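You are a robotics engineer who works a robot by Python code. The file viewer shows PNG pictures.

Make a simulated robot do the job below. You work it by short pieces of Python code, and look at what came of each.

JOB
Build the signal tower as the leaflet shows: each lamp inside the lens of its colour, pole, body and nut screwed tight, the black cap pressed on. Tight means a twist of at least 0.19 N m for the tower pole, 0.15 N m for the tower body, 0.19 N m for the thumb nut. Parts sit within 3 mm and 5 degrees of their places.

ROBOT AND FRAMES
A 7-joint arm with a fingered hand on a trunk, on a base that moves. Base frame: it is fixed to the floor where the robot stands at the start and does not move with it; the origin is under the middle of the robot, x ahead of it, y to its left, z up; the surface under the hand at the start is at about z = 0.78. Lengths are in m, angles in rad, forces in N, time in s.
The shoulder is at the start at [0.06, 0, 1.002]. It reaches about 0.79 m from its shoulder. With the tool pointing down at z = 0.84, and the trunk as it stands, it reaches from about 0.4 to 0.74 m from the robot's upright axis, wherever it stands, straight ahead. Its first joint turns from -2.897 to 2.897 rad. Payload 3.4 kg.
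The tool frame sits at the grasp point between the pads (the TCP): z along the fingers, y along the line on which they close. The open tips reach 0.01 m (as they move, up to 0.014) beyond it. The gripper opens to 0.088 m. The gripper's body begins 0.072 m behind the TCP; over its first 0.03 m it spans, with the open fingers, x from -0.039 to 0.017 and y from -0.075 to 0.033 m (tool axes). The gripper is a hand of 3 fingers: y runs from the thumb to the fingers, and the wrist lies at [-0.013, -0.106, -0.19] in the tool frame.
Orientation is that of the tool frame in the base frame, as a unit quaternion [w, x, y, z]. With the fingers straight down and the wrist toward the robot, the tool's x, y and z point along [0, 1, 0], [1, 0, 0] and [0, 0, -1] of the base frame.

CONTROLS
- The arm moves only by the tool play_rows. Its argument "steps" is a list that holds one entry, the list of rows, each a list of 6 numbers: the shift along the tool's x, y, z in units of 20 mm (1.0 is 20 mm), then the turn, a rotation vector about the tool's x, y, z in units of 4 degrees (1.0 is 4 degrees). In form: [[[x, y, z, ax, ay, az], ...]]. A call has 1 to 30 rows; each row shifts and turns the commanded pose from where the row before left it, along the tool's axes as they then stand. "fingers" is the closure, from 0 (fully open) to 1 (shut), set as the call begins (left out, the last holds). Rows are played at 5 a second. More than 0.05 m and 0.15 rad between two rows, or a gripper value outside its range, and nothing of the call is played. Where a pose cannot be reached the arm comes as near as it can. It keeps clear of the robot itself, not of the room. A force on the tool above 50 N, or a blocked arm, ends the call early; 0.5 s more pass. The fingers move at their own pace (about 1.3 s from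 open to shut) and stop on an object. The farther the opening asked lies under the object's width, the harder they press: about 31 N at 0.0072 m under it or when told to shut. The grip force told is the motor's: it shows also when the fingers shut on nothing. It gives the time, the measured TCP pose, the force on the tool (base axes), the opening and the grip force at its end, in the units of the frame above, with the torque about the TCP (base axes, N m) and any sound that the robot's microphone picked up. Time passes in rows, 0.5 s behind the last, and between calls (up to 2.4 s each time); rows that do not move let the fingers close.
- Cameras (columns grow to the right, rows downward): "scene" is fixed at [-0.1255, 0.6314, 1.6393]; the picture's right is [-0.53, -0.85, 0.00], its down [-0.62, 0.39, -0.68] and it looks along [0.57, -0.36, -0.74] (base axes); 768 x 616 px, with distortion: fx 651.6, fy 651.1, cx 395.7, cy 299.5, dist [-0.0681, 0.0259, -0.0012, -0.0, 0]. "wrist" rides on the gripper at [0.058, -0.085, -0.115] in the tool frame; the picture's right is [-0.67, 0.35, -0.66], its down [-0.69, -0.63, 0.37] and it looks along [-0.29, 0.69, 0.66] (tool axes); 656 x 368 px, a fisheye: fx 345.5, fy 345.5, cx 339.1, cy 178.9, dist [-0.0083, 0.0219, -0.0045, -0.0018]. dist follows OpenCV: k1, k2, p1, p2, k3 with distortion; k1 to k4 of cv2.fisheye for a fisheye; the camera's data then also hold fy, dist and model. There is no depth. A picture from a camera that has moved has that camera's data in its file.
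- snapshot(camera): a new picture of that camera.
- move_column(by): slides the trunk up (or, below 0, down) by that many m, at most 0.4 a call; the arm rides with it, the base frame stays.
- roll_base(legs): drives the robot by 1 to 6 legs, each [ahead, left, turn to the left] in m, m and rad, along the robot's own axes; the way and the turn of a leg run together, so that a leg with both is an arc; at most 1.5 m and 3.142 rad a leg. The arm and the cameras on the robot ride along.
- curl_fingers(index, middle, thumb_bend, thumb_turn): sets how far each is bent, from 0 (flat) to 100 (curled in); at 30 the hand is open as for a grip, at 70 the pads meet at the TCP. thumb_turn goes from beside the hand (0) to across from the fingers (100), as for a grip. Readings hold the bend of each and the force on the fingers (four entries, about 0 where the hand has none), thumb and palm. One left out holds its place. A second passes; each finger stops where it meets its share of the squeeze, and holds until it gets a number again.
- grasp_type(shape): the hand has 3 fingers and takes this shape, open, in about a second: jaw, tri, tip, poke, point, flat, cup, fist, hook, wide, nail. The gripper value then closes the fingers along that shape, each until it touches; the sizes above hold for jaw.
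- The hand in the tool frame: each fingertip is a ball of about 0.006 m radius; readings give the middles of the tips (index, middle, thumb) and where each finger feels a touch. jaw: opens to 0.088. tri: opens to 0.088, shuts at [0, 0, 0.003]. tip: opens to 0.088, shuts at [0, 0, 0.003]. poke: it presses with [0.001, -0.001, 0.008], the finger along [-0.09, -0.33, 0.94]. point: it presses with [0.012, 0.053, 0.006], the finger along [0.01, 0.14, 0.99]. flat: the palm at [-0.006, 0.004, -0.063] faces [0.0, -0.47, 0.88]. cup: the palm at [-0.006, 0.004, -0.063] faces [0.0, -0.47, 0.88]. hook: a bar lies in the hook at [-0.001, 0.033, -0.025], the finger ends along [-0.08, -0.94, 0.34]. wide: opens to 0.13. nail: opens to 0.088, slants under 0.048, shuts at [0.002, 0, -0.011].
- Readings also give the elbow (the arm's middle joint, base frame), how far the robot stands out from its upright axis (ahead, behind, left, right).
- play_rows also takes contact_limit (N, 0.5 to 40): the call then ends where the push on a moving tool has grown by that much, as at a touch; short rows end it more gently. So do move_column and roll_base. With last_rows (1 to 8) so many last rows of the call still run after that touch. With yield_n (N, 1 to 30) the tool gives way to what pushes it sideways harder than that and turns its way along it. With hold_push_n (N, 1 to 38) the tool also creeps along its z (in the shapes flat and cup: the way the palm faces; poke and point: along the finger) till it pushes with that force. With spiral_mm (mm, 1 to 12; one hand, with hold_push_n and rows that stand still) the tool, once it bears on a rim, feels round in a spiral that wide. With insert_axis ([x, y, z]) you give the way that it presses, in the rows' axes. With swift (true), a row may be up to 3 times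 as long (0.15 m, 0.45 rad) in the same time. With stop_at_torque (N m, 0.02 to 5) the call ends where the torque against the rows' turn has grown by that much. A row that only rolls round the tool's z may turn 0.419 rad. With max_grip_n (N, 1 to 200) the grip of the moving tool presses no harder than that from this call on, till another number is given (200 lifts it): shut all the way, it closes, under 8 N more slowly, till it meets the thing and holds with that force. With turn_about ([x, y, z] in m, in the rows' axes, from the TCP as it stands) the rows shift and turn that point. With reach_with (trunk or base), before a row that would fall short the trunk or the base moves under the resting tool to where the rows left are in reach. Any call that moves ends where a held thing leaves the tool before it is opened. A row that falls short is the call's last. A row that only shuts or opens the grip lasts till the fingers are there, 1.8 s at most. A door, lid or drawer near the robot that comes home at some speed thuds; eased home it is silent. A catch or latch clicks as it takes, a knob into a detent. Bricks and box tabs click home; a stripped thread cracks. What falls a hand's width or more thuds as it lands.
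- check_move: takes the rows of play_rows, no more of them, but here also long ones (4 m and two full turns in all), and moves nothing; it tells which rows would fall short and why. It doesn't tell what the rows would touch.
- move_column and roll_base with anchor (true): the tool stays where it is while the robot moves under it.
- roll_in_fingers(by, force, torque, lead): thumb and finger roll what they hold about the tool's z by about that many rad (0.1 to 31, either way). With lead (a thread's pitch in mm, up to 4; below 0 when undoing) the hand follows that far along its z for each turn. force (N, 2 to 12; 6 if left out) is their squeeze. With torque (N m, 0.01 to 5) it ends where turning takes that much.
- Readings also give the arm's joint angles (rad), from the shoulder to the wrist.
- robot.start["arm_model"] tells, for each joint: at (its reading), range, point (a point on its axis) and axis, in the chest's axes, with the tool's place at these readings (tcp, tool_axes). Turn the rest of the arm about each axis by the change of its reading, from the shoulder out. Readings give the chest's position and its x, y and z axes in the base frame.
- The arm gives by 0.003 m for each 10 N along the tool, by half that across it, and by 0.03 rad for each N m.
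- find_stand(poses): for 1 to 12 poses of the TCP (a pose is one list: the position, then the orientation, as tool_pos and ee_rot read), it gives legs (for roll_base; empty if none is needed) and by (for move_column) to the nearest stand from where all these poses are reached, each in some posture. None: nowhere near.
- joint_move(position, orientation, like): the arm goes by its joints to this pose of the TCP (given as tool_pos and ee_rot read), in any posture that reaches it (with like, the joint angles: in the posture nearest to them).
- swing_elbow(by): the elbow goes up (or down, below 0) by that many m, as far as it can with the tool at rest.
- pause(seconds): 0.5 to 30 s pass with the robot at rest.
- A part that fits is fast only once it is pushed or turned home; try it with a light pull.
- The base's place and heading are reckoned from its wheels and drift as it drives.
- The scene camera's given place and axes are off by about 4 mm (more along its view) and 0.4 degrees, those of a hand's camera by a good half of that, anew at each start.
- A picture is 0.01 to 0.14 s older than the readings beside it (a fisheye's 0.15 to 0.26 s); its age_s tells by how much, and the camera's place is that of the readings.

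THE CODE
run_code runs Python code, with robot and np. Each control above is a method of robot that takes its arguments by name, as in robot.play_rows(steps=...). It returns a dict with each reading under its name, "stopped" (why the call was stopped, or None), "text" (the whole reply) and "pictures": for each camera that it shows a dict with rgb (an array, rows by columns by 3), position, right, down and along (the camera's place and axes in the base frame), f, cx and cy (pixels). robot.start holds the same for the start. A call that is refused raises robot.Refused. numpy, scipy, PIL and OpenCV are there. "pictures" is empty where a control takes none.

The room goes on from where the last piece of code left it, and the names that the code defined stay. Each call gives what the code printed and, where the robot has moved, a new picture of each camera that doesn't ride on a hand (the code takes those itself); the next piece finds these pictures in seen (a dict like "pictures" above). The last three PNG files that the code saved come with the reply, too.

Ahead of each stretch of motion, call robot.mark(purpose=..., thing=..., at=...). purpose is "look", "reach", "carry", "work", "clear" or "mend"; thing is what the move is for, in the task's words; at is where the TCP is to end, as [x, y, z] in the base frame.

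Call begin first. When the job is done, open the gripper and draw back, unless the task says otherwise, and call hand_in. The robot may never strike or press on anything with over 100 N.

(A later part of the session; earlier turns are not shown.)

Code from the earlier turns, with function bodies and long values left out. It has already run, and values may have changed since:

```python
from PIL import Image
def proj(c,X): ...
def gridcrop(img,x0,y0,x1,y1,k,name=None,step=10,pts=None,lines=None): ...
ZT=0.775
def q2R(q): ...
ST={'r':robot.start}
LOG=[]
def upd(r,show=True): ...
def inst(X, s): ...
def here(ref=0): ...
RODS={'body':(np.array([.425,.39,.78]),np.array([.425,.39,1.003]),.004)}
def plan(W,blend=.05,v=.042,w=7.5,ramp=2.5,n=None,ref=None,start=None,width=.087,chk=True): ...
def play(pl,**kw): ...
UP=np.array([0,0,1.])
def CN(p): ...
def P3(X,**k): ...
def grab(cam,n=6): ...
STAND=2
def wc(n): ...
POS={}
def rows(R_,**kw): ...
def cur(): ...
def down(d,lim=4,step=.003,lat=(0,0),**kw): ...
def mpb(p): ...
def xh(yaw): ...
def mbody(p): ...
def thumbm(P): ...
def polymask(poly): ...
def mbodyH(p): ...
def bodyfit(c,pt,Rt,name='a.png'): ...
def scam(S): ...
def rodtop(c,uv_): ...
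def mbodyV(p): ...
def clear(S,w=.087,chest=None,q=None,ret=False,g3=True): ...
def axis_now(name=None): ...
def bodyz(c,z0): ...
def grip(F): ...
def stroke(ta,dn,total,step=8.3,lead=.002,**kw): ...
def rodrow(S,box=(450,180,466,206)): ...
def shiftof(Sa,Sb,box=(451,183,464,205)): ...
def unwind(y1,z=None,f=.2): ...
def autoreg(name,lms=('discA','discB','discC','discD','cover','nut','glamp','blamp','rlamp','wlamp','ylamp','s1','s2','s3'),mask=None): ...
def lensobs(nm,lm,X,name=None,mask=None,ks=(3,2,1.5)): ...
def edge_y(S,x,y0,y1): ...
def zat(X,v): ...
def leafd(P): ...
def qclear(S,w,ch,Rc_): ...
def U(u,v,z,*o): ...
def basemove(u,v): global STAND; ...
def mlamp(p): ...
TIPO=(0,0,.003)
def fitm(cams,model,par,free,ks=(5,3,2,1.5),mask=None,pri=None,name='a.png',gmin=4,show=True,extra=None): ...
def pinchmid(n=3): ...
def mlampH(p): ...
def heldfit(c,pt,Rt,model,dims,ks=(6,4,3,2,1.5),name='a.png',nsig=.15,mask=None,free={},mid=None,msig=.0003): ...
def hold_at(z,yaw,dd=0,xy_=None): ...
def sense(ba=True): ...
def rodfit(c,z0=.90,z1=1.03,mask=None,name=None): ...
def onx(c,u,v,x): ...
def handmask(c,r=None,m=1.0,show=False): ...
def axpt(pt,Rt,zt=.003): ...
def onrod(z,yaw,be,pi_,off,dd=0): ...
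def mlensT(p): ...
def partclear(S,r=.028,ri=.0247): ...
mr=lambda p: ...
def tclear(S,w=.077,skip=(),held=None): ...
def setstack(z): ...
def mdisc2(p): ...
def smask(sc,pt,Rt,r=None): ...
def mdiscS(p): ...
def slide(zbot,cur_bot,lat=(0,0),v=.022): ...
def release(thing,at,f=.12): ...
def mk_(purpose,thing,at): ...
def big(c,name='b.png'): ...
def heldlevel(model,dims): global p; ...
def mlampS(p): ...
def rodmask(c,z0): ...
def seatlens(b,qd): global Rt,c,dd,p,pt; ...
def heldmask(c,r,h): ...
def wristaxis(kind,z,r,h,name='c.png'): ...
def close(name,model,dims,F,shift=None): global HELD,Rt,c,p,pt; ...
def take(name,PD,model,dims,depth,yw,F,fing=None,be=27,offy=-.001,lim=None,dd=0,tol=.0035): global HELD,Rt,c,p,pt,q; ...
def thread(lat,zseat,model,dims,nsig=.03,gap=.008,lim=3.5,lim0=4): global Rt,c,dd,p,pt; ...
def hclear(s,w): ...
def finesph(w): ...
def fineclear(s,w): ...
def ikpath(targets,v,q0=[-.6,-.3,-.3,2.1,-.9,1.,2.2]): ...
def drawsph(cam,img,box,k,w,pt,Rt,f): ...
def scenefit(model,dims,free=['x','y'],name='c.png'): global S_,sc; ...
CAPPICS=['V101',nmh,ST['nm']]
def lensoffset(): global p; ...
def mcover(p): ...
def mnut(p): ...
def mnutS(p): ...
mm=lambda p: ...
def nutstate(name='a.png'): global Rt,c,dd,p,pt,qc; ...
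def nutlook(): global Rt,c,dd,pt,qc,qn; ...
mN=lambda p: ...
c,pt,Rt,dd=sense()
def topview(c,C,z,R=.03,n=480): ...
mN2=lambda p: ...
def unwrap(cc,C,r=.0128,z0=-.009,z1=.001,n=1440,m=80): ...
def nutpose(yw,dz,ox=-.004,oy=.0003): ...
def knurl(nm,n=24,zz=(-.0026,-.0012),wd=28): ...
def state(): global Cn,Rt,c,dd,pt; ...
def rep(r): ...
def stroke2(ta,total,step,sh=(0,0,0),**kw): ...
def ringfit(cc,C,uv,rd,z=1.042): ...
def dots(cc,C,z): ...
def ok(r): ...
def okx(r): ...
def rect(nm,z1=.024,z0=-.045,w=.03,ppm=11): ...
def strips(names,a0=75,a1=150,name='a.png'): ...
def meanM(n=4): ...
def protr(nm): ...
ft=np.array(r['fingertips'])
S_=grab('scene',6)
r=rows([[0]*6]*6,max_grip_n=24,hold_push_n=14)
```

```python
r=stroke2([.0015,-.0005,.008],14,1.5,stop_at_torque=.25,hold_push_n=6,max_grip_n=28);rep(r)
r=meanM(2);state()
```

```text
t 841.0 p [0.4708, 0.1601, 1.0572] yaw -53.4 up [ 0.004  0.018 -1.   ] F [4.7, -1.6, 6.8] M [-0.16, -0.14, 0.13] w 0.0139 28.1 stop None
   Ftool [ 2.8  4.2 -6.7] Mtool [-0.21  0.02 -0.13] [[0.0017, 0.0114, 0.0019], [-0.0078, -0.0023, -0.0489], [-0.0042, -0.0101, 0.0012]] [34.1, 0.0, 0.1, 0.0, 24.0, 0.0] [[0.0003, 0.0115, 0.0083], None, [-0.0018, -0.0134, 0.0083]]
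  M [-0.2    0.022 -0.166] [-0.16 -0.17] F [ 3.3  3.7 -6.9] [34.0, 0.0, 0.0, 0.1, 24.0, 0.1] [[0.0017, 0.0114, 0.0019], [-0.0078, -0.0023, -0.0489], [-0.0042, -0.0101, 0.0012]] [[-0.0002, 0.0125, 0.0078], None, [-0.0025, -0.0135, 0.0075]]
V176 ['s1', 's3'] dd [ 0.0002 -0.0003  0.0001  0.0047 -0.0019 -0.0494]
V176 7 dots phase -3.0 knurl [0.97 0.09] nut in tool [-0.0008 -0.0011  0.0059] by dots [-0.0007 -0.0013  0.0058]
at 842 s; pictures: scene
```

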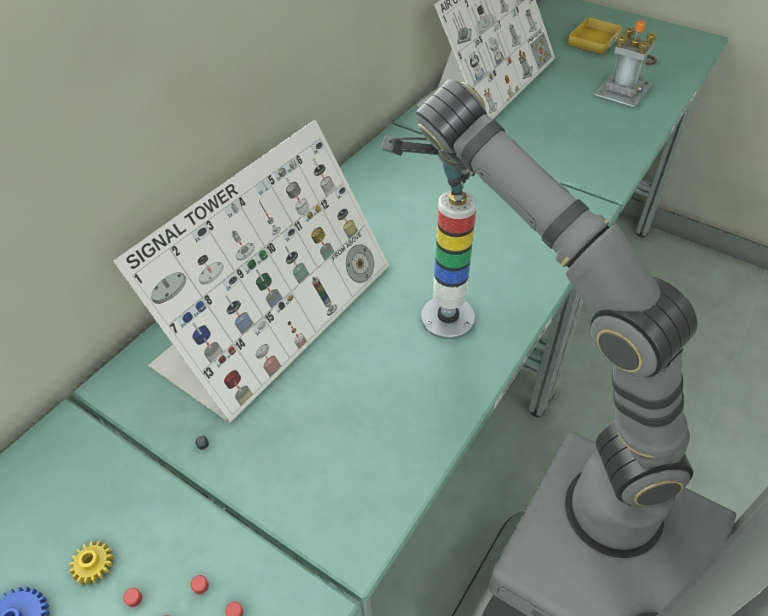

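```python
r=stroke2([-.0007,-.001,.008],8,1.3,sh=(-.0008,.001,0),stop_at_torque=.11,hold_push_n=6);rep(r)
r=meanM(2);state();print(r['text'].split('joints allow')[1][:60])
```

```text
t 844.9 p [0.4716, 0.1595, 1.0572] yaw -61.5 up [ 0.006  0.016 -1.   ] F [7.5, 2.2, 4.8] M [-0.13, -0.16, 0.23] w 0.014 27.9 stop None
   Ftool [ 7.7  1.7 -4.7] Mtool [-0.19  0.08 -0.23] [[0.0017, 0.0114, 0.0019], [-0.0078, -0.0023, -0.0489], [-0.0051, -0.0105, 0.0015]] [34.8, 0.0, 0.0, 0.0, 24.9, 0.0] [[-0.0001, 0.0115, 0.0082], None, [-0.0035, -0.0134, 0.008]]
  M [-0.185  0.097 -0.224] [-0.23 -0.22] F [ 7.1  2.2 -5.2] [34.4, 0.0, 0.0, 0.0, 25.0, 0.0] [[0.0017, 0.0114, 0.0019], [-0.0078, -0.0023, -0.0489], [-0.0051, -0.0105, 0.0015]] [[-0.0003, 0.0119, 0.0078], None, [-0.0042, -0.0122, 0.0085]]
V177 ['s1', 's2'] dd [ 0.0004 -0.0005  0.0003  0.0203  0.003  -0.0983]
V177 8 dots phase -4.0 knurl [0.39 0.07] nut in tool [-0.0011 -0.0018  0.0055] by dots [-0.0012 -0.0017  0.0057]
Traceback (most recent call last):
  File "code259", line 2, in <module>
    r=meanM(2);state();print(r['text'].split('joints allow')[1][:60])
                             ~~~~~~~~~~~~~~~~~~~~~~~~~~~~~~~^^^
IndexError: list index out of range
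at 846 s; pictures: scene
```

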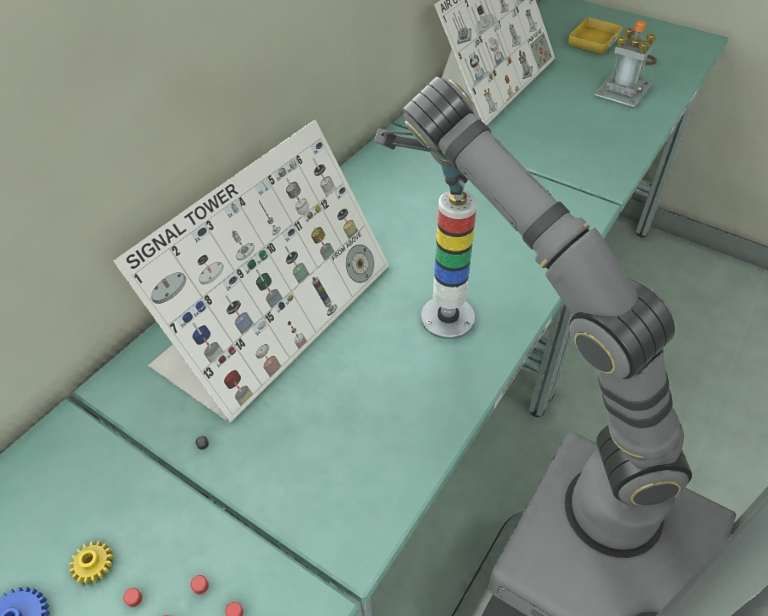

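```python
r=rows([[0,0,0,-.35/4,0,0]]*2+[[0]*6],turn_about=[-.001,-.0015,.008],hold_push_n=3,max_grip_n=200);rep(r)
ft=np.array(r['fingertips'])
if ft[2,1]<-.008 and ft[0,1]>.009:
    r=stroke2([-.0012,-.0015,.008],5,1.2,stop_at_torque=.10,hold_push_n=3);rep(r)
r=meanM(2);state();print(LOG[-3]['text'])
```

```text
t 846.8 p [0.4719, 0.1598, 1.0573] yaw -61.6 up [ 0.004  0.026 -1.   ] F [6.8, 1.1, 3.1] M [0.0, -0.07, 0.17] w 0.0136 31.1 stop None
   Ftool [ 6.5  2.3 -3. ] Mtool [-0.03  0.07 -0.17] [[0.0017, 0.0114, 0.0019], [-0.0078, -0.0023, -0.0489], [-0.005, -0.0097, 0.0013]] [34.2, 0.1, 0.1, 0.0, 25.6, 0.0] [[-0.0014, 0.0126, 0.0077], None, [-0.0038, -0.0131, 0.0086]]
t 848.8 p [0.4723, 0.1615, 1.0567] yaw -66.2 up [ 0.001  0.027 -1.   ] F [9.6, 0.7, 3.3] M [-0.08, -0.14, 0.21] w 0.0132 31.0 stop None
   Ftool [ 9.1  3.3 -3.2] Mtool [-0.13  0.1  -0.21] [[0.0017, 0.0114, 0.0019], [-0.0078, -0.0023, -0.0489], [-0.007, -0.0102, 0.0009]] [39.8, 0.0, 0.0, 0.0, 25.6, 0.0] [[-0.0009, 0.0116, 0.0089], None, [-0.0064, -0.0131, 0.008]]
  M [-0.121  0.145 -0.246] [-0.25 -0.25] F [ 8.6  3.2 -3.2] [39.8, 0.0, 0.0, 0.1, 25.7, 0.0] [[0.0017, 0.0114, 0.0019], [-0.0078, -0.0023, -0.0489], [-0.007, -0.0102, 0.0009]] [[-0.0008, 0.0119, 0.0081], None, [-0.006, -0.0126, 0.0079]]
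V178 ['s1', 's2'] dd [ 0.0002 -0.0001  0.0001  0.0098  0.0138 -0.0277]
V178 7 dots phase -4.7 knurl [13.89  0.08] nut in tool [-0.0025 -0.0015  0.0064] by dots [-0.002  -0.0021  0.0055]
time_s: 848.8
tool_pos: [0.4723, 0.1615, 1.0567]
ee_rot: [0.013, 0.979, 0.206, 0.003]
contact_force: [9.6, 0.7, 3.3]
moment: [-0.08, -0.14, 0.21]
grip_width: 0.0132
grip_force: 31.0
shape: tip
bend: [67.0, 100.0, 64.0, 100.0]
finger forces: [39.8, 0.0, 0.0, 0.0, 25.6, 0.0]
fingertips: [[0.0017, 0.0114, 0.0019], [-0.0078, -0.0023, -0.0489], [-0.007, -0.0102, 0.0009]]
touch: [[-0.0009, 0.0116, 0.0089], -, [-0.0064, -0.0131, 0.008]]
joint angles: [-0.618, 0.323, -1.007, 0.99, -0.368, 1.731, 1.147]
elbow: [0.1474, 0.2002, 1.0968]
joints allow a turn about the tool's z of: [0.349, -2.618]
trunk travel left (down, up): [-0.328, 0.262]
robot x, y, heading: [0.0189, 0.1, 0.431]
stands out: [0.518, 0.27, 0.277, 0.278]
chest position: [0.0179, 0.1016, 0.856]
chest axes: [[0.9082, 0.4185, -0.0008], [-0.4185, 0.9082, -0.0002], [0.0006, 0.0005, 1.0]]
at 850 s; pictures: scene
```

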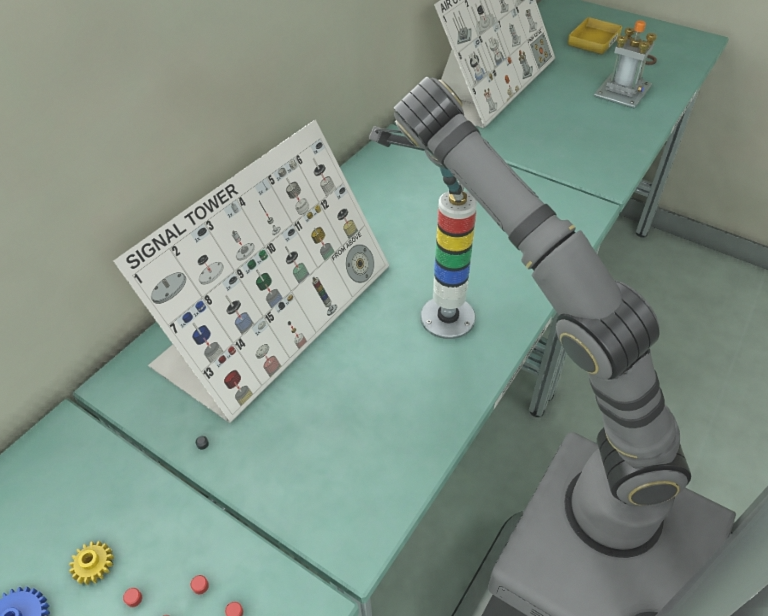

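```python
dn=cur()[1].T@-UP
print(robot.check_move(steps=[[list(np.r_[0,0,0,dn*.5])]*7])['text'][:300])
r=stroke2([-.002,-.002,.008],6,1.2,sh=(.0005,.001,0),stop_at_torque=.12,hold_push_n=3);rep(r)
r=meanM(2);state()
```

```text
every row is in reach
fingertips at the last pose, as now bent (base frame): [[0.473, 0.149, 1.054], [0.462, 0.162, 1.105], [0.461, 0.168, 1.055]]
t 851.7 p [0.4743, 0.16, 1.0558] yaw -72.3 up [ 0.004  0.025 -1.   ] F [10.9, 1.7, 4.0] M [-0.08, -0.19, 0.25] w 0.0123 31.0 stop None
   Ftool [10.9  1.8 -3.9] Mtool [-0.13  0.16 -0.25] [[0.0031, 0.0099, 0.002], [-0.0078, -0.0023, -0.0489], [-0.0087, -0.0103, 0.0009]] [40.2, 0.1, 0.0, 0.0, 27.0, 0.0] [[-0.0015, 0.009, 0.008], None, [-0.0083, -0.0141, 0.0073]]
  M [-0.121  0.125 -0.242] [-0.26 -0.23] F [10.7  1.9 -3.7] [40.1, 0.0, 0.0, 0.0, 27.0, 0.0] [[0.0031, 0.0099, 0.002], [-0.0078, -0.0023, -0.0489], [-0.0087, -0.0103, 0.0009]] [[-0.0009, 0.0102, 0.0083], None, [-0.0077, -0.0139, 0.0077]]
V179 ['s1', 's2'] dd [ 0.      0.0001 -0.      0.0001  0.0065  0.0069]
V179 6 dots phase -5.6 knurl [13.78  0.09] nut in tool [-0.0026 -0.0035  0.0046] by dots [-0.003  -0.003   0.0053]
at 853 s; pictures: scene
```

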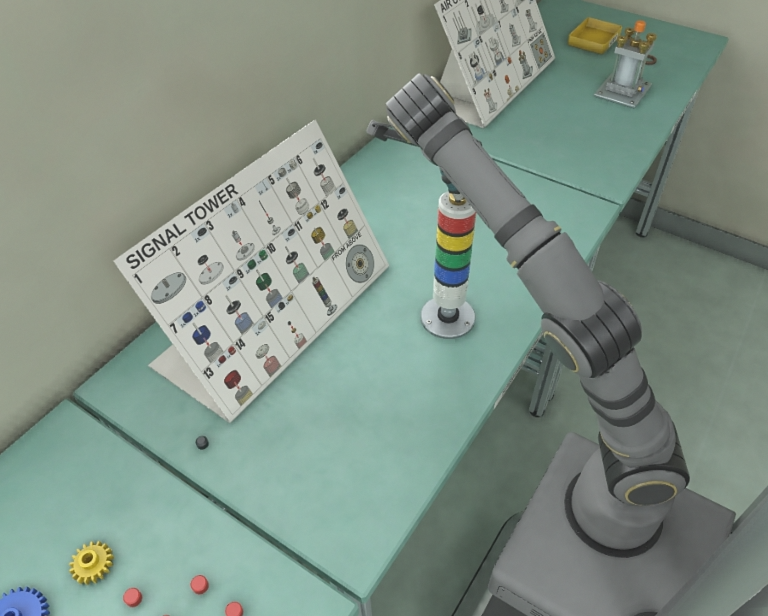

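```python
def axisM(n=2):
    M=[];F=[]
    for i in range(n):
        r=robot.pause(seconds=.5);ST['r']=r;LOG.append(r);R_=q2R(r['ee_rot']);M.append(R_.T@np.array(r['moment']));F.append(R_.T@np.array(r['mean force']))
    state();o=Rt.T@(Cn-pt);M=np.mean(M,0);F=np.mean(F,0);T=-(M[2]-(o[0]*F[1]-o[1]*F[0]))
    print('  twist %.3f'%T,'M',M.round(2),'F',F.round(1),r['finger forces'],r['fingertips'],r.get('touch'));return T,F,r
r=rows([[-.0006/.02,0,0,-.13/4,0,0]]*3,turn_about=[-.003,-.003,.008],hold_push_n=2);rep(r)
T,F,r=axisM()
if T<.32 and F[0]>12.3:
    r=rows([[-.0006/.02,0,0,0,0,0]]*3,hold_push_n=2);rep(r)
    T,F,r=axisM()
```

```text
t 853.8 p [0.4738, 0.1601, 1.0558] yaw -72.3 up [ 0.007  0.031 -0.999] F [14.0, 3.2, 5.9] M [0.04, -0.08, 0.2] w 0.0123 30.7 stop None
   Ftool [14.4  1.4 -5.8] Mtool [ 0.02  0.09 -0.2 ] [[0.0031, 0.0099, 0.002], [-0.0078, -0.0023, -0.0489], [-0.0087, -0.0103, 0.0009]] [37.3, 0.1, 0.0, 0.0, 26.4, 0.0] [[0.0001, 0.0111, 0.008], None, [-0.0072, -0.0131, 0.0081]]
V180 ['s1', 's2'] dd [-0.0001 -0.0001  0.0001 -0.0028 -0.0251 -0.0138]
V180 7 dots phase -5.7 knurl [13.66  0.05] nut in tool [-0.0028 -0.0026  0.0057] by dots [-0.0025 -0.003   0.0052]
  twist 0.281 M [ 0.02  0.09 -0.24] F [14.4  1.5 -5.2] [37.3, 0.1, 0.0, 0.0, 26.4, 0.0] [[0.0031, 0.0099, 0.002], [-0.0078, -0.0023, -0.0489], [-0.0087, -0.0103, 0.0009]] [[0.0004, 0.0106, 0.0086], None, [-0.0069, -0.0124, 0.0073]]
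t 855.7 p [0.4723, 0.1596, 1.0564] yaw -72.3 up [ 0.005  0.031 -1.   ] F [15.0, 3.8, 1.4] M [0.05, -0.12, 0.24] w 0.0123 31.0 stop None
   Ftool [15.5  1.  -1.3] Mtool [ 0.01  0.14 -0.24] [[0.0031, 0.0099, 0.002], [-0.0078, -0.0023, -0.0489], [-0.0078, -0.0099, 0.0013]] [35.8, 0.1, 0.0, 0.0, 25.7, 0.1] [[0.0003, 0.0111, 0.0084], None, [-0.0077, -0.0133, 0.0073]]
V181 ['s1', 's2'] dd [-0.0003 -0.0003  0.0002 -0.0073 -0.0518 -0.0254]
V181 7 dots phase -5.7 knurl [13.97  0.07] nut in tool [-0.0025 -0.0026  0.0058] by dots [-0.0023 -0.0029  0.0054]
  twist 0.272 M [-0.    0.16 -0.23] F [15.5  1.3 -0.7] [34.4, 0.0, 0.1, 0.0, 25.8, 0.1] [[0.0031, 0.0099, 0.002], [-0.0078, -0.0023, -0.0489], [-0.0078, -0.0099, 0.0013]] [[-0.0004, 0.0113, 0.0078], None, [-0.0073, -0.0136, 0.0084]]
at 857 s; pictures: scene
```

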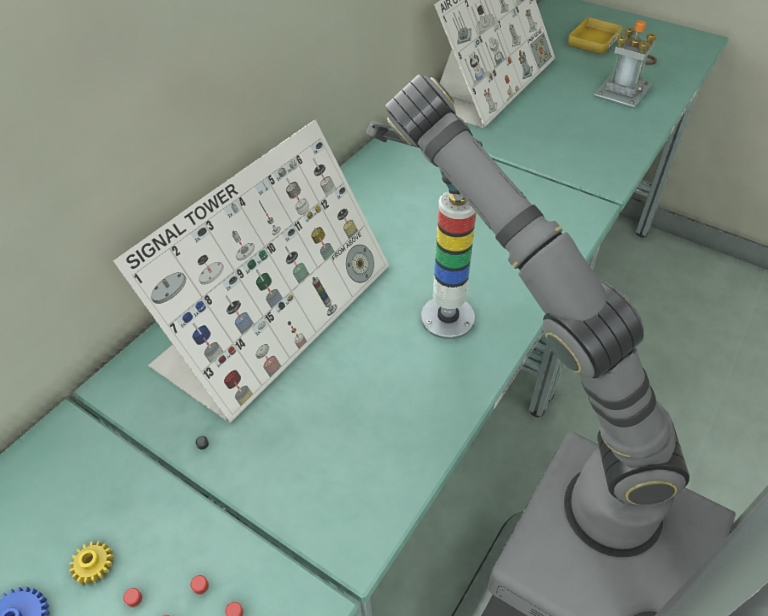

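```python
r=rows([[.0011/.02,0,.0002/.02,0,0,0]]*2);rep(r)
r=upd(robot.curl_fingers(thumb_turn=95));rep(r);print(r['bend'],r['shape'])
T,F,r=axisM()
```

```text
t 857.3 p [0.4724, 0.1596, 1.0564] yaw -72.2 up [ 0.003  0.033 -0.999] F [12.9, 1.6, 1.3] M [-0.02, -0.09, 0.19] w 0.0123 30.8 stop None
   Ftool [12.8  2.5 -1.2] Mtool [-0.05  0.09 -0.19] [[0.0031, 0.0099, 0.002], [-0.0078, -0.0023, -0.0489], [-0.0078, -0.0099, 0.0013]] [34.3, 0.0, 0.0, 0.1, 26.0, 0.1] [[-0.0002, 0.0109, 0.0086], None, [-0.0064, -0.0143, 0.0081]]
t 858.2 p [0.4682, 0.1546, 1.0581] yaw -73.0 up [-0.001  0.034 -0.999] F [-1.5, -6.1, 2.9] M [0.01, -0.02, 0.02] w 0.0 0.1 stop None
   Ftool [ 2.7  3.6 -3.2] Mtool [ 0.    0.02 -0.02] [[0.0044, -0.0006, -0.003], [-0.0078, -0.0023, -0.0489], [-0.0022, 0.0005, -0.0029]] [0.0, 0.1, 0.0, 0.1, 0.1, 0.0] None
[74.0, 100.0, 67.0, 100.0] fingers
V182 ['s1', 's2'] dd [ 0.0001 -0.0003  0.0001  0.0046 -0.006  -0.0426]
V182 9 dots phase -7.4 knurl [12.61  0.1 ] nut in tool [ 0.0046 -0.006   0.0074] by dots [ 0.0045 -0.0059  0.0076]
  twist -0.003 M [0.01 0.01 0.01] F [-2.8  5.3 -3.7] [0.0, 0.0, 0.1, 0.0, 0.1, 0.0] [[0.0044, -0.0006, -0.003], [-0.0078, -0.0023, -0.0489], [-0.0022, 0.0005, -0.0029]] None
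at 860 s; pictures: scene
```

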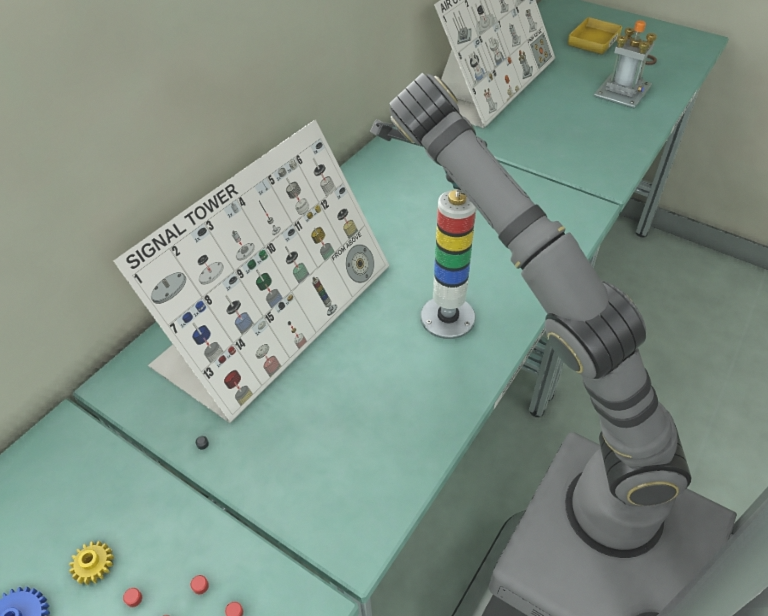

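```python
mk_('clear','thumb nut',here(0)[:3]+[0,0,.018])
r=rows([[-.0015/.02,.003/.02,-.003/.02,0,0,0],[0,0,-.007/.02,0,0,0],[0,0,-.008/.02,0,0,0]]);rep(r)
r=upd(robot.pause(seconds=.5));state()
Image.fromarray(gridcrop(c['rgb'],240,190,380,330,6,None,step=20)).save('a.png')
strips(['V171','V175','V177','V179','V182',ST['nm']],a0=20,a1=120,name='b.png')
```

```text
t 860.6 p [0.4686, 0.155, 1.0765] yaw -72.9 up [-0.002  0.03  -1.   ] F [0.3, -0.3, -0.9] M [-0.03, -0.01, -0.01] w 0.0 0.0 stop None
   Ftool [0.2 0.3 0.9] Mtool [-0.03  0.    0.01] [[0.0044, -0.0006, -0.003], [-0.0078, -0.0023, -0.0489], [-0.0022, 0.0005, -0.0029]] [0.0, 0.0, 0.1, 0.1, 0.0, 0.0] None
t 861.1 p [0.4686, 0.1549, 1.0765] yaw -72.9 up [-0.002  0.03  -1.   ] F [-0.9, 0.1, 0.6] M [0.0, 0.0, 0.03] w 0.0 0.2 stop None
V183 ['s1', 's2'] dd [ 0.0002 -0.0001  0.      0.0071  0.0187 -0.0233]
V183 5 dots phase -7.5 knurl [11.94  0.06] nut in tool [ 0.004  -0.0049  0.0253] by dots [ 0.0043 -0.0053  0.0245]
at 861 s; pictures: scene, a.png, b.png
```

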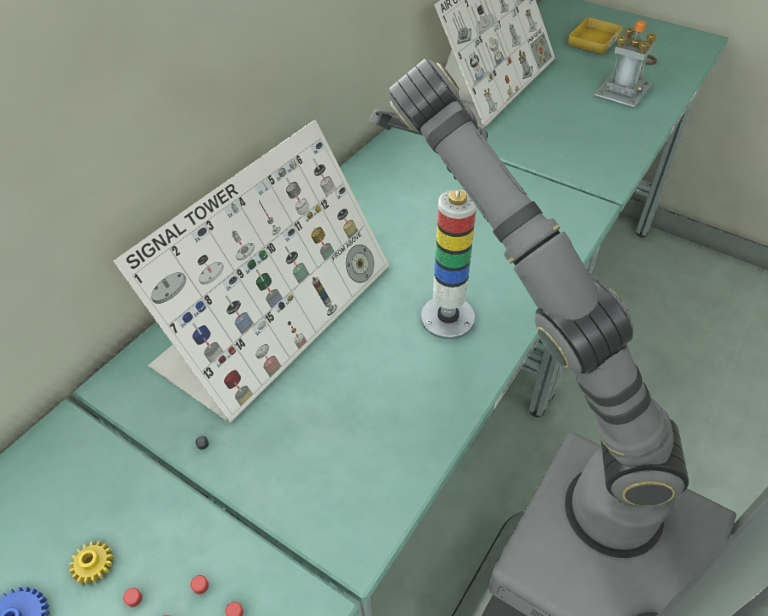

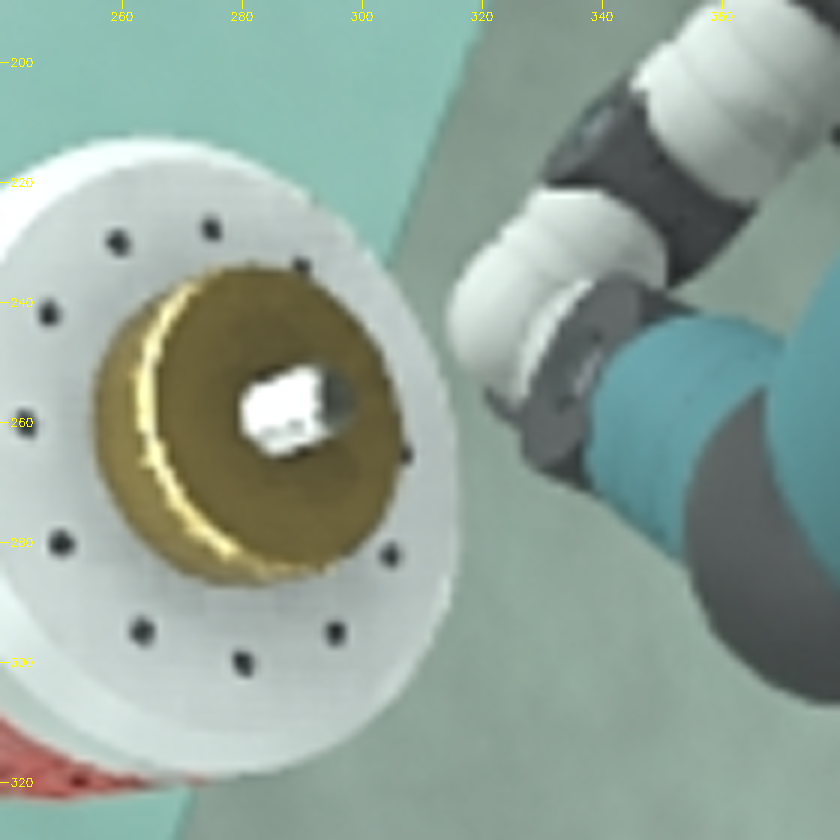

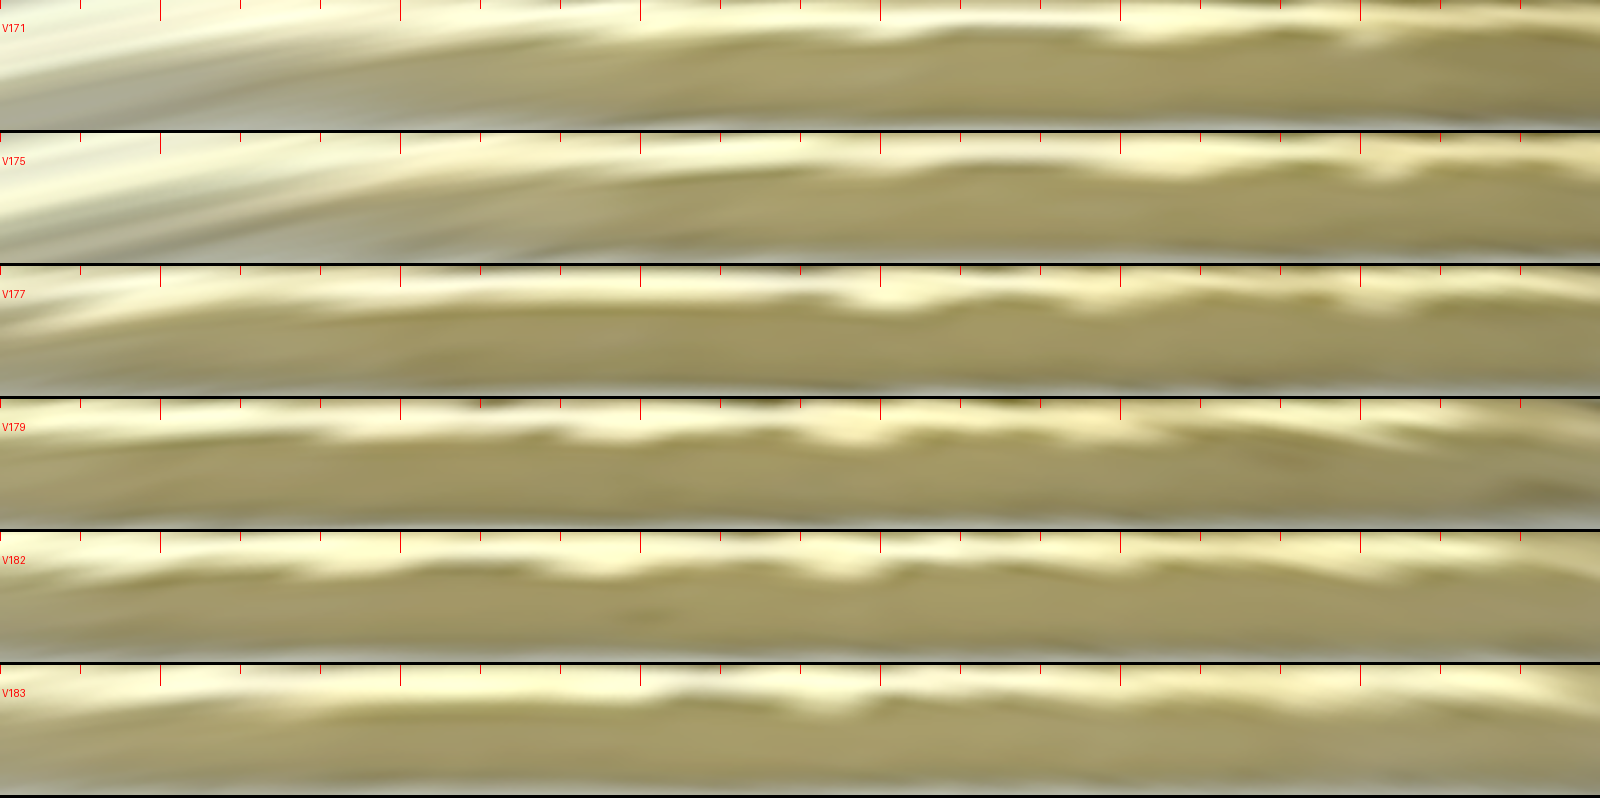

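```python
print(CAPPICS if not isinstance(CAPPICS,dict) else list(CAPPICS)); print(TIPO)
Xc=inst(POS['cap'],STAND);print(Xc)
S_=grab('scene',8)
a=gridcrop(S_['rgb'],185,425,220,460,18,None,step=10);b=gridcrop(S_['rgb'],270,295,340,365,9,None,step=20)
Image.fromarray(np.hstack([a[:630],b[:630]])).save('a.png')
```

```text
['V101', 'V105', 'V107']
(0, 0, 0.003)
[0.4585 0.6203 0.7935]
at 861 s; pictures: a.png
```

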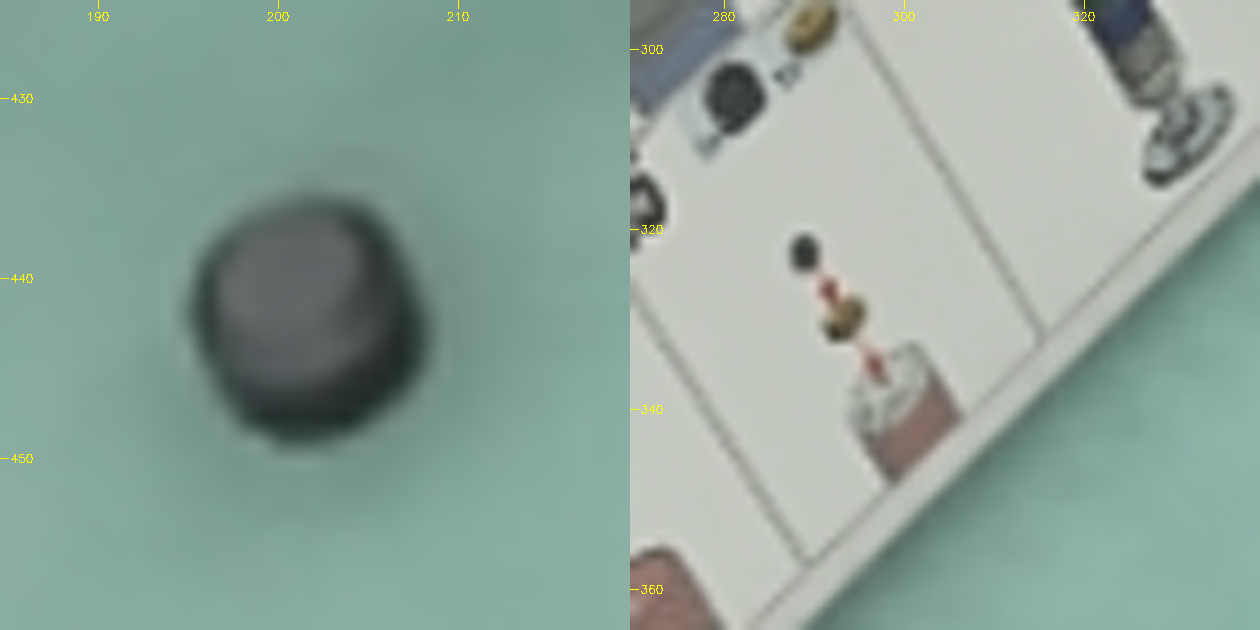

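```python
def mcap(p):
    C,N=CN(p);N=N/np.linalg.norm(N)
    return [(C,N,p['r'],-p['h'],(-80,80)),(C,N,p['rs'],0,(135,225)),(C,N,p['r'],-p['hs'],(85,115)),(C,N,p['r'],-p['hs'],(245,275)),
            ('line',C-N*p['hs'],C-N*p['h'],p['r'],1),('line',C-N*p['hs'],C-N*p['h'],p['r'],-1)]
cams=[wc(n) for n in CAPPICS]
ims=[]
for cc in cams:
    uv=proj(cc,np.array([Xc-[0,0,.006]]))[0];print(uv,np.linalg.norm(cc['position']-Xc));x0,y0=int(uv[0])-18,int(uv[1])-18
    ims.append(gridcrop(cc['rgb'],x0,y0,x0+36,y0+36,14,None,step=10))
Image.fromarray(np.hstack(ims)).save('b.png')
sc=scam(S_)
PC=fitm(cams+[sc],mcap,P3(Xc,r=.008,h=.0125,rs=.0057,hs=.0023),['x','y','z','r','h','rs','hs'],ks=(4,3,2,1.5),gmin=2,name='a.png',pri=dict(hs=.001,rs=.001));print('bottom z',PC['z']-PC['h'],ZT)
```

```text
[144.0308  92.8108] 0.22464301259212796
[269.4564 185.5226] 0.20927574818123929
[283.081 160.115] 0.1886864219772047
x=0.4643(0.0001) y=0.6181(0.0000) z=0.7886(0.0005) r=0.0079(0.0001) h=0.0133(0.0005) rs=0.0075(0.0004) hs=0.0015(0.0005) res px 0.25 n 779
bottom z 0.775347242735216 0.781433486128004
at 861 s; pictures: b.png
```

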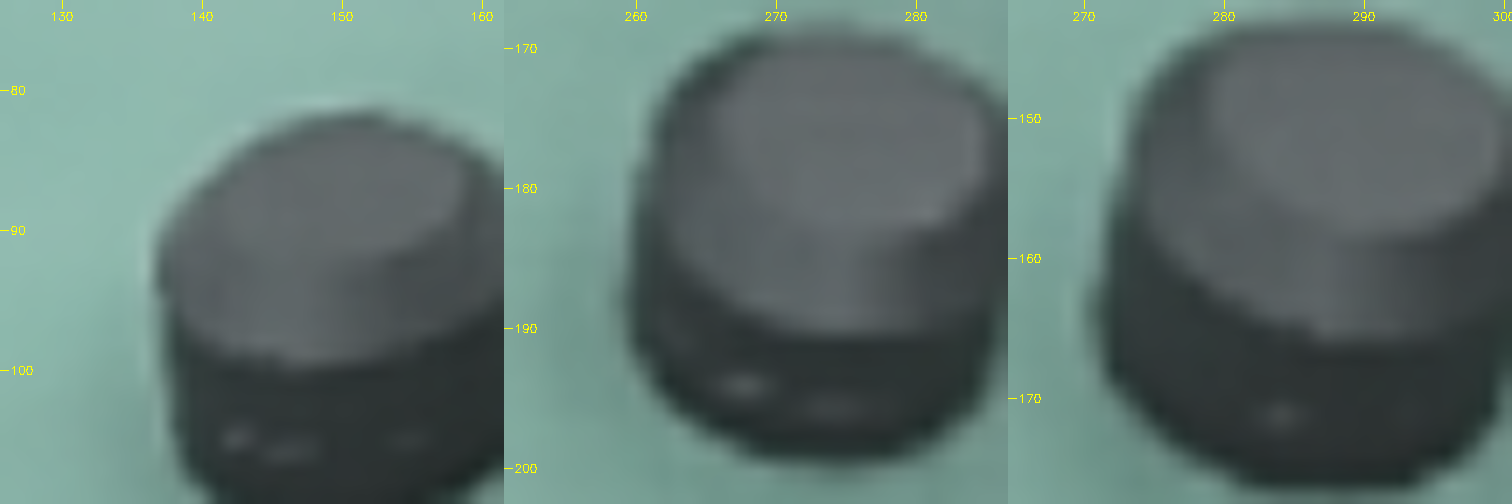

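```python
def mcap(p):
    C,N=CN(p);N=N/np.linalg.norm(N)
    return [(C,N,p['r'],-p['h'],(-80,80)),(C,N,p['rs'],0,(130,230)),(C,N,p['r'],-p['hs'],(-70,70)),
            ('line',C-N*p['hs'],C-N*p['h'],p['r'],1),('line',C-N*p['hs'],C-N*p['h'],p['r'],-1),(C,N,p['rs'],0,(-100,100))]
ims=[];Q=[]
for cc in cams:
    q_=fitm(cc,lambda p:mcap(dict(p,z=.780+p['h'])),P3([.4615,.6195,.793],r=.008,h=.013,rs=.0057,hs=.0045),['x','y'],ks=(6,5,4,3),gmin=2,name=None,show=False)
    q_=fitm(cc,lambda p:mcap(dict(p,z=.780+p['h'])),q_,['x','y','r','h','rs','hs'],ks=(3,2,1.5),gmin=1.2,name='a.png');Q.append(q_)
    ims.append(np.array(Image.open('a.png').convert('RGB').resize((500,500))))
CAP={k:np.mean([q_[k] for q_ in Q]) for k in('r','h','rs','hs')};print(CAP)
qs=fitm(sc,lambda p:mcap(p)[:2]+mcap(p)[3:5],P3([.4615,.6195,.780+CAP['h']],**CAP),['x','y'],ks=(3,2,1.5),gmin=2,name='b.png')
Image.fromarray(np.hstack(ims)).save('a.png')
```

```text
x=0.4592(0.0002) y=0.6161(0.0001) r=0.0087(0.0001) h=0.0125(0.0002) rs=0.0058(0.0001) hs=0.0032(0.0002) res px 0.07 n 199
x=0.4623(0.0002) y=0.6173(0.0001) r=0.0089(0.0001) h=0.0129(0.0002) rs=0.0061(0.0001) hs=0.0035(0.0002) res px 0.12 n 200
x=0.4617(0.0002) y=0.6175(0.0001) r=0.0089(0.0001) h=0.0127(0.0002) rs=0.0060(0.0001) hs=0.0031(0.0002) res px 0.12 n 200
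{'r': np.float64(0.008821960255833422), 'h': np.float64(0.012692980757446565), 'rs': np.float64(0.005932989877702327), 'hs': np.float64(0.003267459279351058)}
x=0.4629(0.0003) y=0.6172(0.0002) res px 0.13 n 120
at 861 s; pictures: b.png, a.png
```

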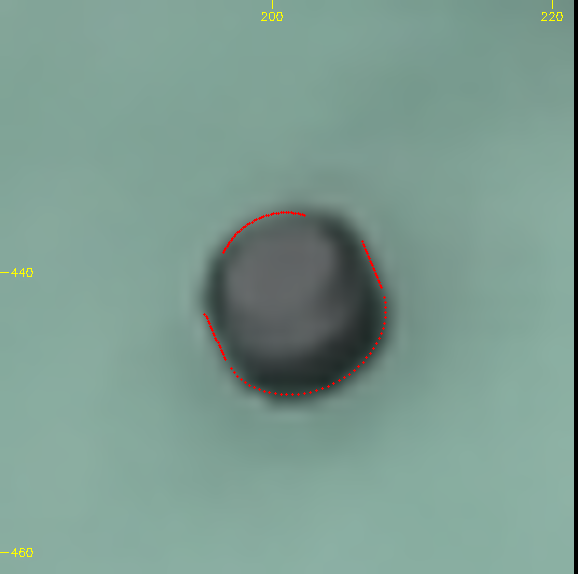

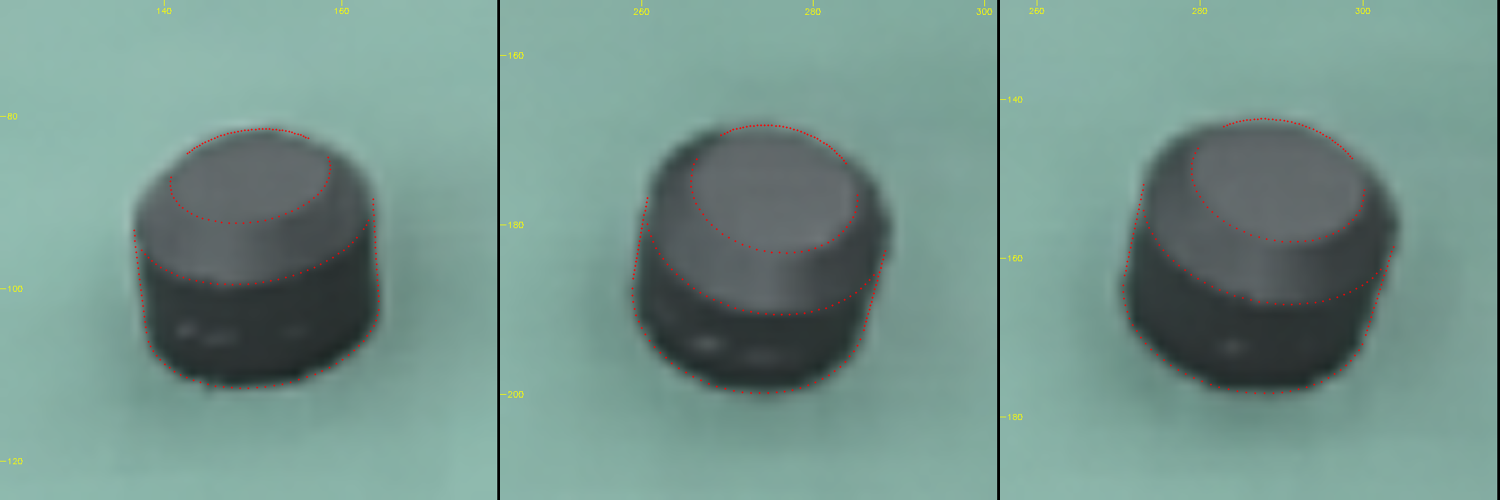

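```python
CAP={k:float(v) for k,v in CAP.items()};XC=np.array([.462,.6174,.780])
print(RODS,ST['r']['joint angles'],ST['r']['chest position'])
for yw in(30,45,60,75):
    g=np.r_[XC[:2],.7905,yw,0,0];print(yw,fineclear(g,.035))
h=here(-70);yw=55;g=np.r_[XC[:2],.815,yw,0,0]
W_=[np.r_[.455,.175,1.095,-62,0,0],np.r_[.405,.27,1.085,-15,0,0],np.r_[.375,.46,.97,40,0,0],np.r_[.43,.595,.865,yw,0,0],g]
pl=plan(W_,blend=.05,ref=-70,width=.04)
for s in pl[0][::2]:print(s.round(3),fineclear(s,.04))
```

```text
{'tower': (array([0.4742, 0.1588, 1.0416]), array([0.4742, 0.1588, 1.057 ]), 0.003), 'stack': (array([0.4742, 0.1588, 0.82  ]), array([0.4742, 0.1588, 1.0296]), 0.028)} [-0.466, 0.433, -1.004, 0.78, -0.29, 1.876, 1.127] [0.0165, 0.1004, 0.8537]
30 stack 0.316(32) rod 0.341(32) plate 0.341 leaf 0.019(24)
45 stack 0.292(32) rod 0.317(32) plate 0.321 leaf 0.022(24)
60 stack 0.274(32) rod 0.299(32) plate 0.305 leaf 0.026(25)
75 stack 0.264(32) rod 0.289(32) plate 0.297 leaf 0.025(25)
clear {'leaf': (0.03, 23, 4), 'tower': (0.024, 0, 9), 'stack': (0.02, 0, 9)} ikerr 0.0000 j6 0.80 q [-0.42  0.8   0.02  0.9   0.06  0.8  -0.13]
24 rows; every row is in reach
fingertips at the last pose, as now bent (base frame): [[0.46, 0.619, 0.817], [0.468, 0.612, 0.863], [0.465, 0.617, 0.817]]
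[  0.466   0.159   1.08  -70.592  -0.128  -1.408] stack 0.027(16) rod 0.022(16) plate 0.277 leaf 0.267(35)
[  0.452   0.182   1.092 -58.645  -0.018  -0.196] stack 0.041(0) rod 0.026(0) plate 0.290 leaf 0.288(0)
[  0.437   0.21    1.091 -44.679   0.      0.   ] stack 0.041(0) rod 0.039(0) plate 0.291 leaf 0.285(0)
[  0.422   0.238   1.088 -30.71    0.      0.   ] stack 0.055(0) rod 0.067(0) plate 0.289 leaf 0.281(0)
[  0.408   0.269   1.082 -16.74    0.      0.   ] stack 0.082(0) rod 0.098(11) plate 0.288 leaf 0.275(0)
[ 0.398  0.312  1.059 -2.771  0.     0.   ] stack 0.116(11) rod 0.135(11) plate 0.280 leaf 0.253(0)
[ 0.391  0.361  1.03  11.198  0.     0.   ] stack 0.160(24) rod 0.178(24) plate 0.281 leaf 0.227(0)
[ 0.383  0.409  1.001 25.168  0.     0.   ] stack 0.196(34) rod 0.215(34) plate 0.288 leaf 0.202(0)
[ 0.38   0.462  0.967 38.998  0.     0.   ] stack 0.217(32) rod 0.234(32) plate 0.301 leaf 0.171(0)
[ 0.4    0.522  0.921 46.939  0.     0.   ] stack 0.227(32) rod 0.248(32) plate 0.322 leaf 0.113(0)
[ 0.425  0.58   0.874 53.11   0.     0.   ] stack 0.254(32) rod 0.278(32) plate 0.340 leaf 0.064(11)
[ 0.456  0.613  0.825 55.     0.     0.   ] stack 0.276(32) rod 0.301(32) plate 0.326 leaf 0.036(24)
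at 861 s; pictures: scene
```

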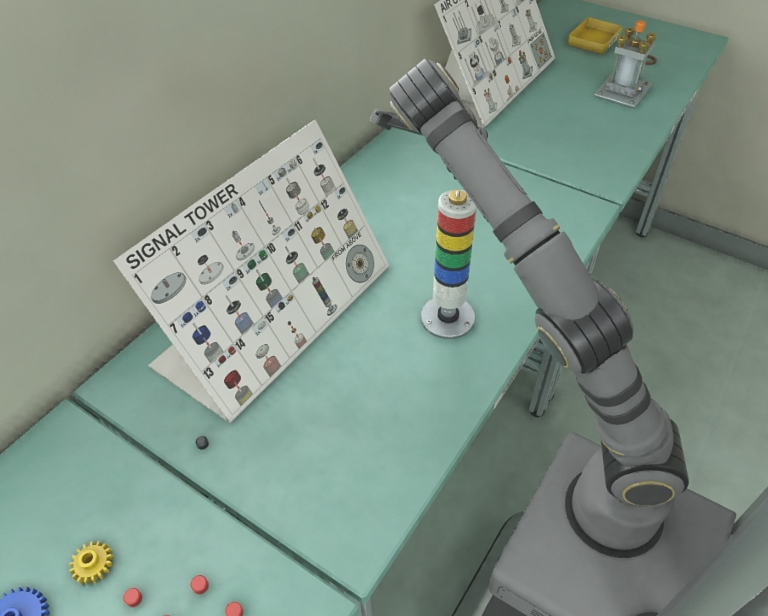

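```python
yw=62;g=np.r_[XC[:2],.812,yw,0,0]
W_=[np.r_[.455,.175,1.095,-62,0,0],np.r_[.405,.27,1.085,-15,0,0],np.r_[.375,.46,.97,42,0,0],np.r_[.432,.597,.862,yw,0,0],g]
pl=plan(W_,blend=.05,ref=-70,width=.04)
mk_('reach','black cap',np.r_[XC[:2],.791])
r=play(pl,fingers=.62);print(r['shape'],r['fingertips'],r['joint angles'])
c,pt,Rt,dd=sense()
mc=lambda p:mcap(p)
q=fitm(c,mc,P3(XC+[0,0,CAP['h']],**CAP),['x','y'],ks=(8,6,4,3,2,1.5),mask=handmask(c),gmin=1.5,name=None)
q=fitm(c,mc,q,['x','y','z'],ks=(2,1.5),mask=handmask(c),gmin=1.5,name='a.png',pri=dict(z=.001))
print('cap top in tool',Rt.T@(CN(q)[0]-pt));Image.fromarray(c['rgb']).save('b.png')
```

```text
clear {'leaf': (0.032, 23, 3), 'tower': (0.024, 0, 9), 'stack': (0.021, 0, 9)} ikerr 0.0000 j6 0.83 q [-0.4   0.83  0.02  0.87  0.18  0.83 -0.32]
24 rows; every row is in reach
fingertips at the last pose, as now bent (base frame): [[0.46, 0.619, 0.814], [0.468, 0.613, 0.86], [0.465, 0.617, 0.814]]
t 866.5 p [0.464, 0.6197, 0.8118] yaw 61.9 up [ 0.002 -0.    -1.   ] F [0.6, -0.9, 0.5] M [-0.03, 0.01, 0.0] w 0.0343 0.0 stop None
  err [ 0.002   0.0023 -0.0002 -0.128   0.1112  0.0278]
tip [[0.0005, 0.0228, 0.0032], [-0.0077, -0.0027, -0.04], [0.0003, -0.0238, 0.0031]] [-0.635, 0.883, -0.515, 0.848, 0.691, 0.901, -0.508]
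V184 [] dd [ 0. -0.  0.  0. -0. -0.]
x=0.4623(0.0001) y=0.6179(0.0001) res px 0.19 n 169
x=0.4612(0.0004) y=0.6173(0.0002) z=0.7946(0.0006) res px 0.15 n 169
cap top in tool [ 0.001  -0.0027  0.0164]
at 867 s; pictures: scene, a.png, b.png
```

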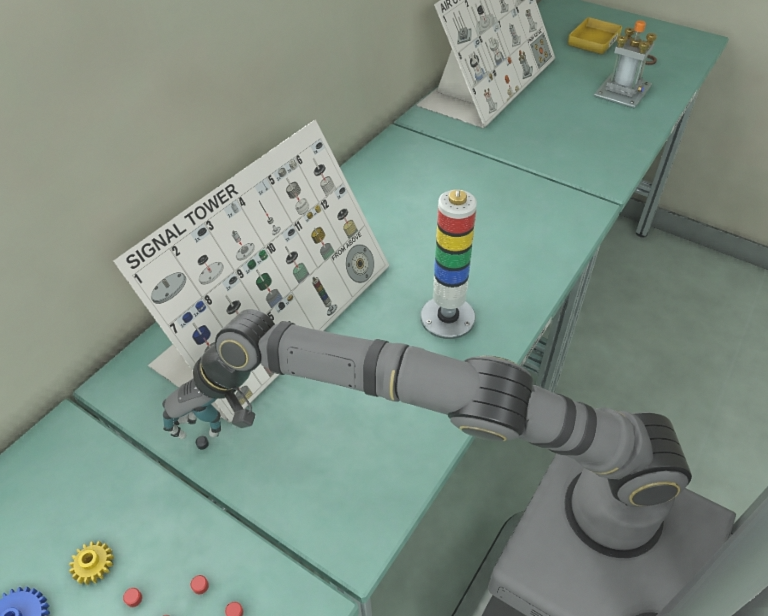

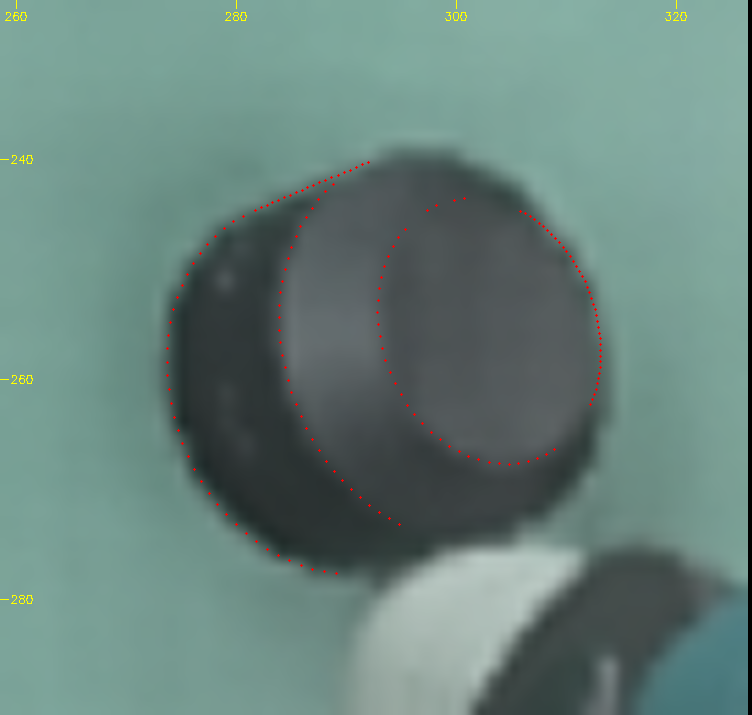

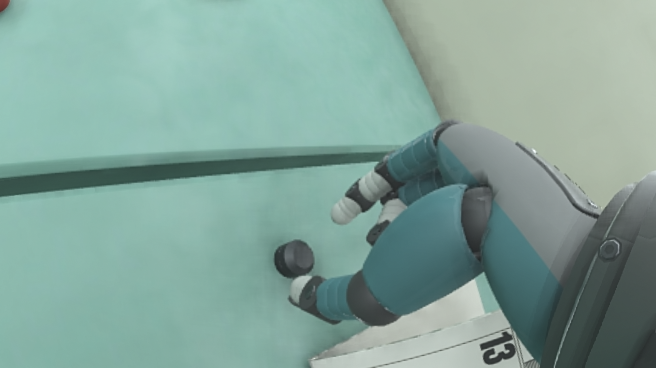

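```python
la=Rt@np.array([.0006,-.002,0]);h=here(62)
r=play(plan([h+[la[0],la[1],-.008,0,0,0],h+[la[0],la[1],-.016,0,0,0]],blend=.002,v=.005,ramp=1,chk=False),fingers=.69)
r=down(.009,lim=4,step=.0017);rep(r)
c,pt,Rt,dd=sense()
q=fitm(c,mc,q,['x','y'],ks=(4,3,2,1.5),mask=handmask(c),gmin=1.5,name=None)
q=fitm(c,mc,q,['x','y','z'],ks=(2,1.5),mask=handmask(c),gmin=1.5,name='a.png',pri=dict(z=.001))
print('cap top in tool',Rt.T@(CN(q)[0]-pt),'bottom',Rt.T@(CN(q)[0]-UP*CAP['h']-pt))
```

```text
t 868.7 p [0.4611, 0.6177, 0.7943] yaw 61.9 up [ 0.002 -0.    -1.   ] F [-0.1, 0.4, 1.2] M [-0.01, -0.01, -0.02] w 0.0283 0.0 stop None
  err [-0.0007  0.     -0.0007 -0.0443 -0.008   0.075 ]
t 870.8 p [0.4614, 0.6162, 0.79] yaw 61.8 up [-0.     0.006 -1.   ] F [0.3, -0.6, 1.9] M [0.02, 0.0, 0.03] w 0.0283 0.1 stop stopped in row 7: the force on the tool changed by as much as was asked; the commanded pose now lies on the row's line, as far along as the tool got
  err [ 0.0003 -0.0015  0.0047 -0.1111 -0.1384 -0.3891]
   Ftool [-0.5 -0.4 -1.9] Mtool [-0.02  0.01 -0.03] [[-0.0002, 0.0186, 0.0028], [-0.0077, -0.0027, -0.04], [0.0, -0.0214, 0.0017]] [1.3, 0.0, 0.0, 0.0, 0.4, 0.1] [[0.0015, 0.0218, 0.0103], None, [0.0032, -0.0244, 0.0101]]
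V185 [] dd [-0. -0.  0.  0. -0. -0.]
x=0.4602(0.0000) y=0.6160(0.0000) res px 0.15 n 198
x=0.4608(0.0003) y=0.6163(0.0002) z=0.7938(0.0004) res px 0.09 n 199
cap top in tool [ 0.0006 -0.0002 -0.0039] bottom [ 0.0006 -0.0002  0.0088]
at 871 s; pictures: scene, a.png
```

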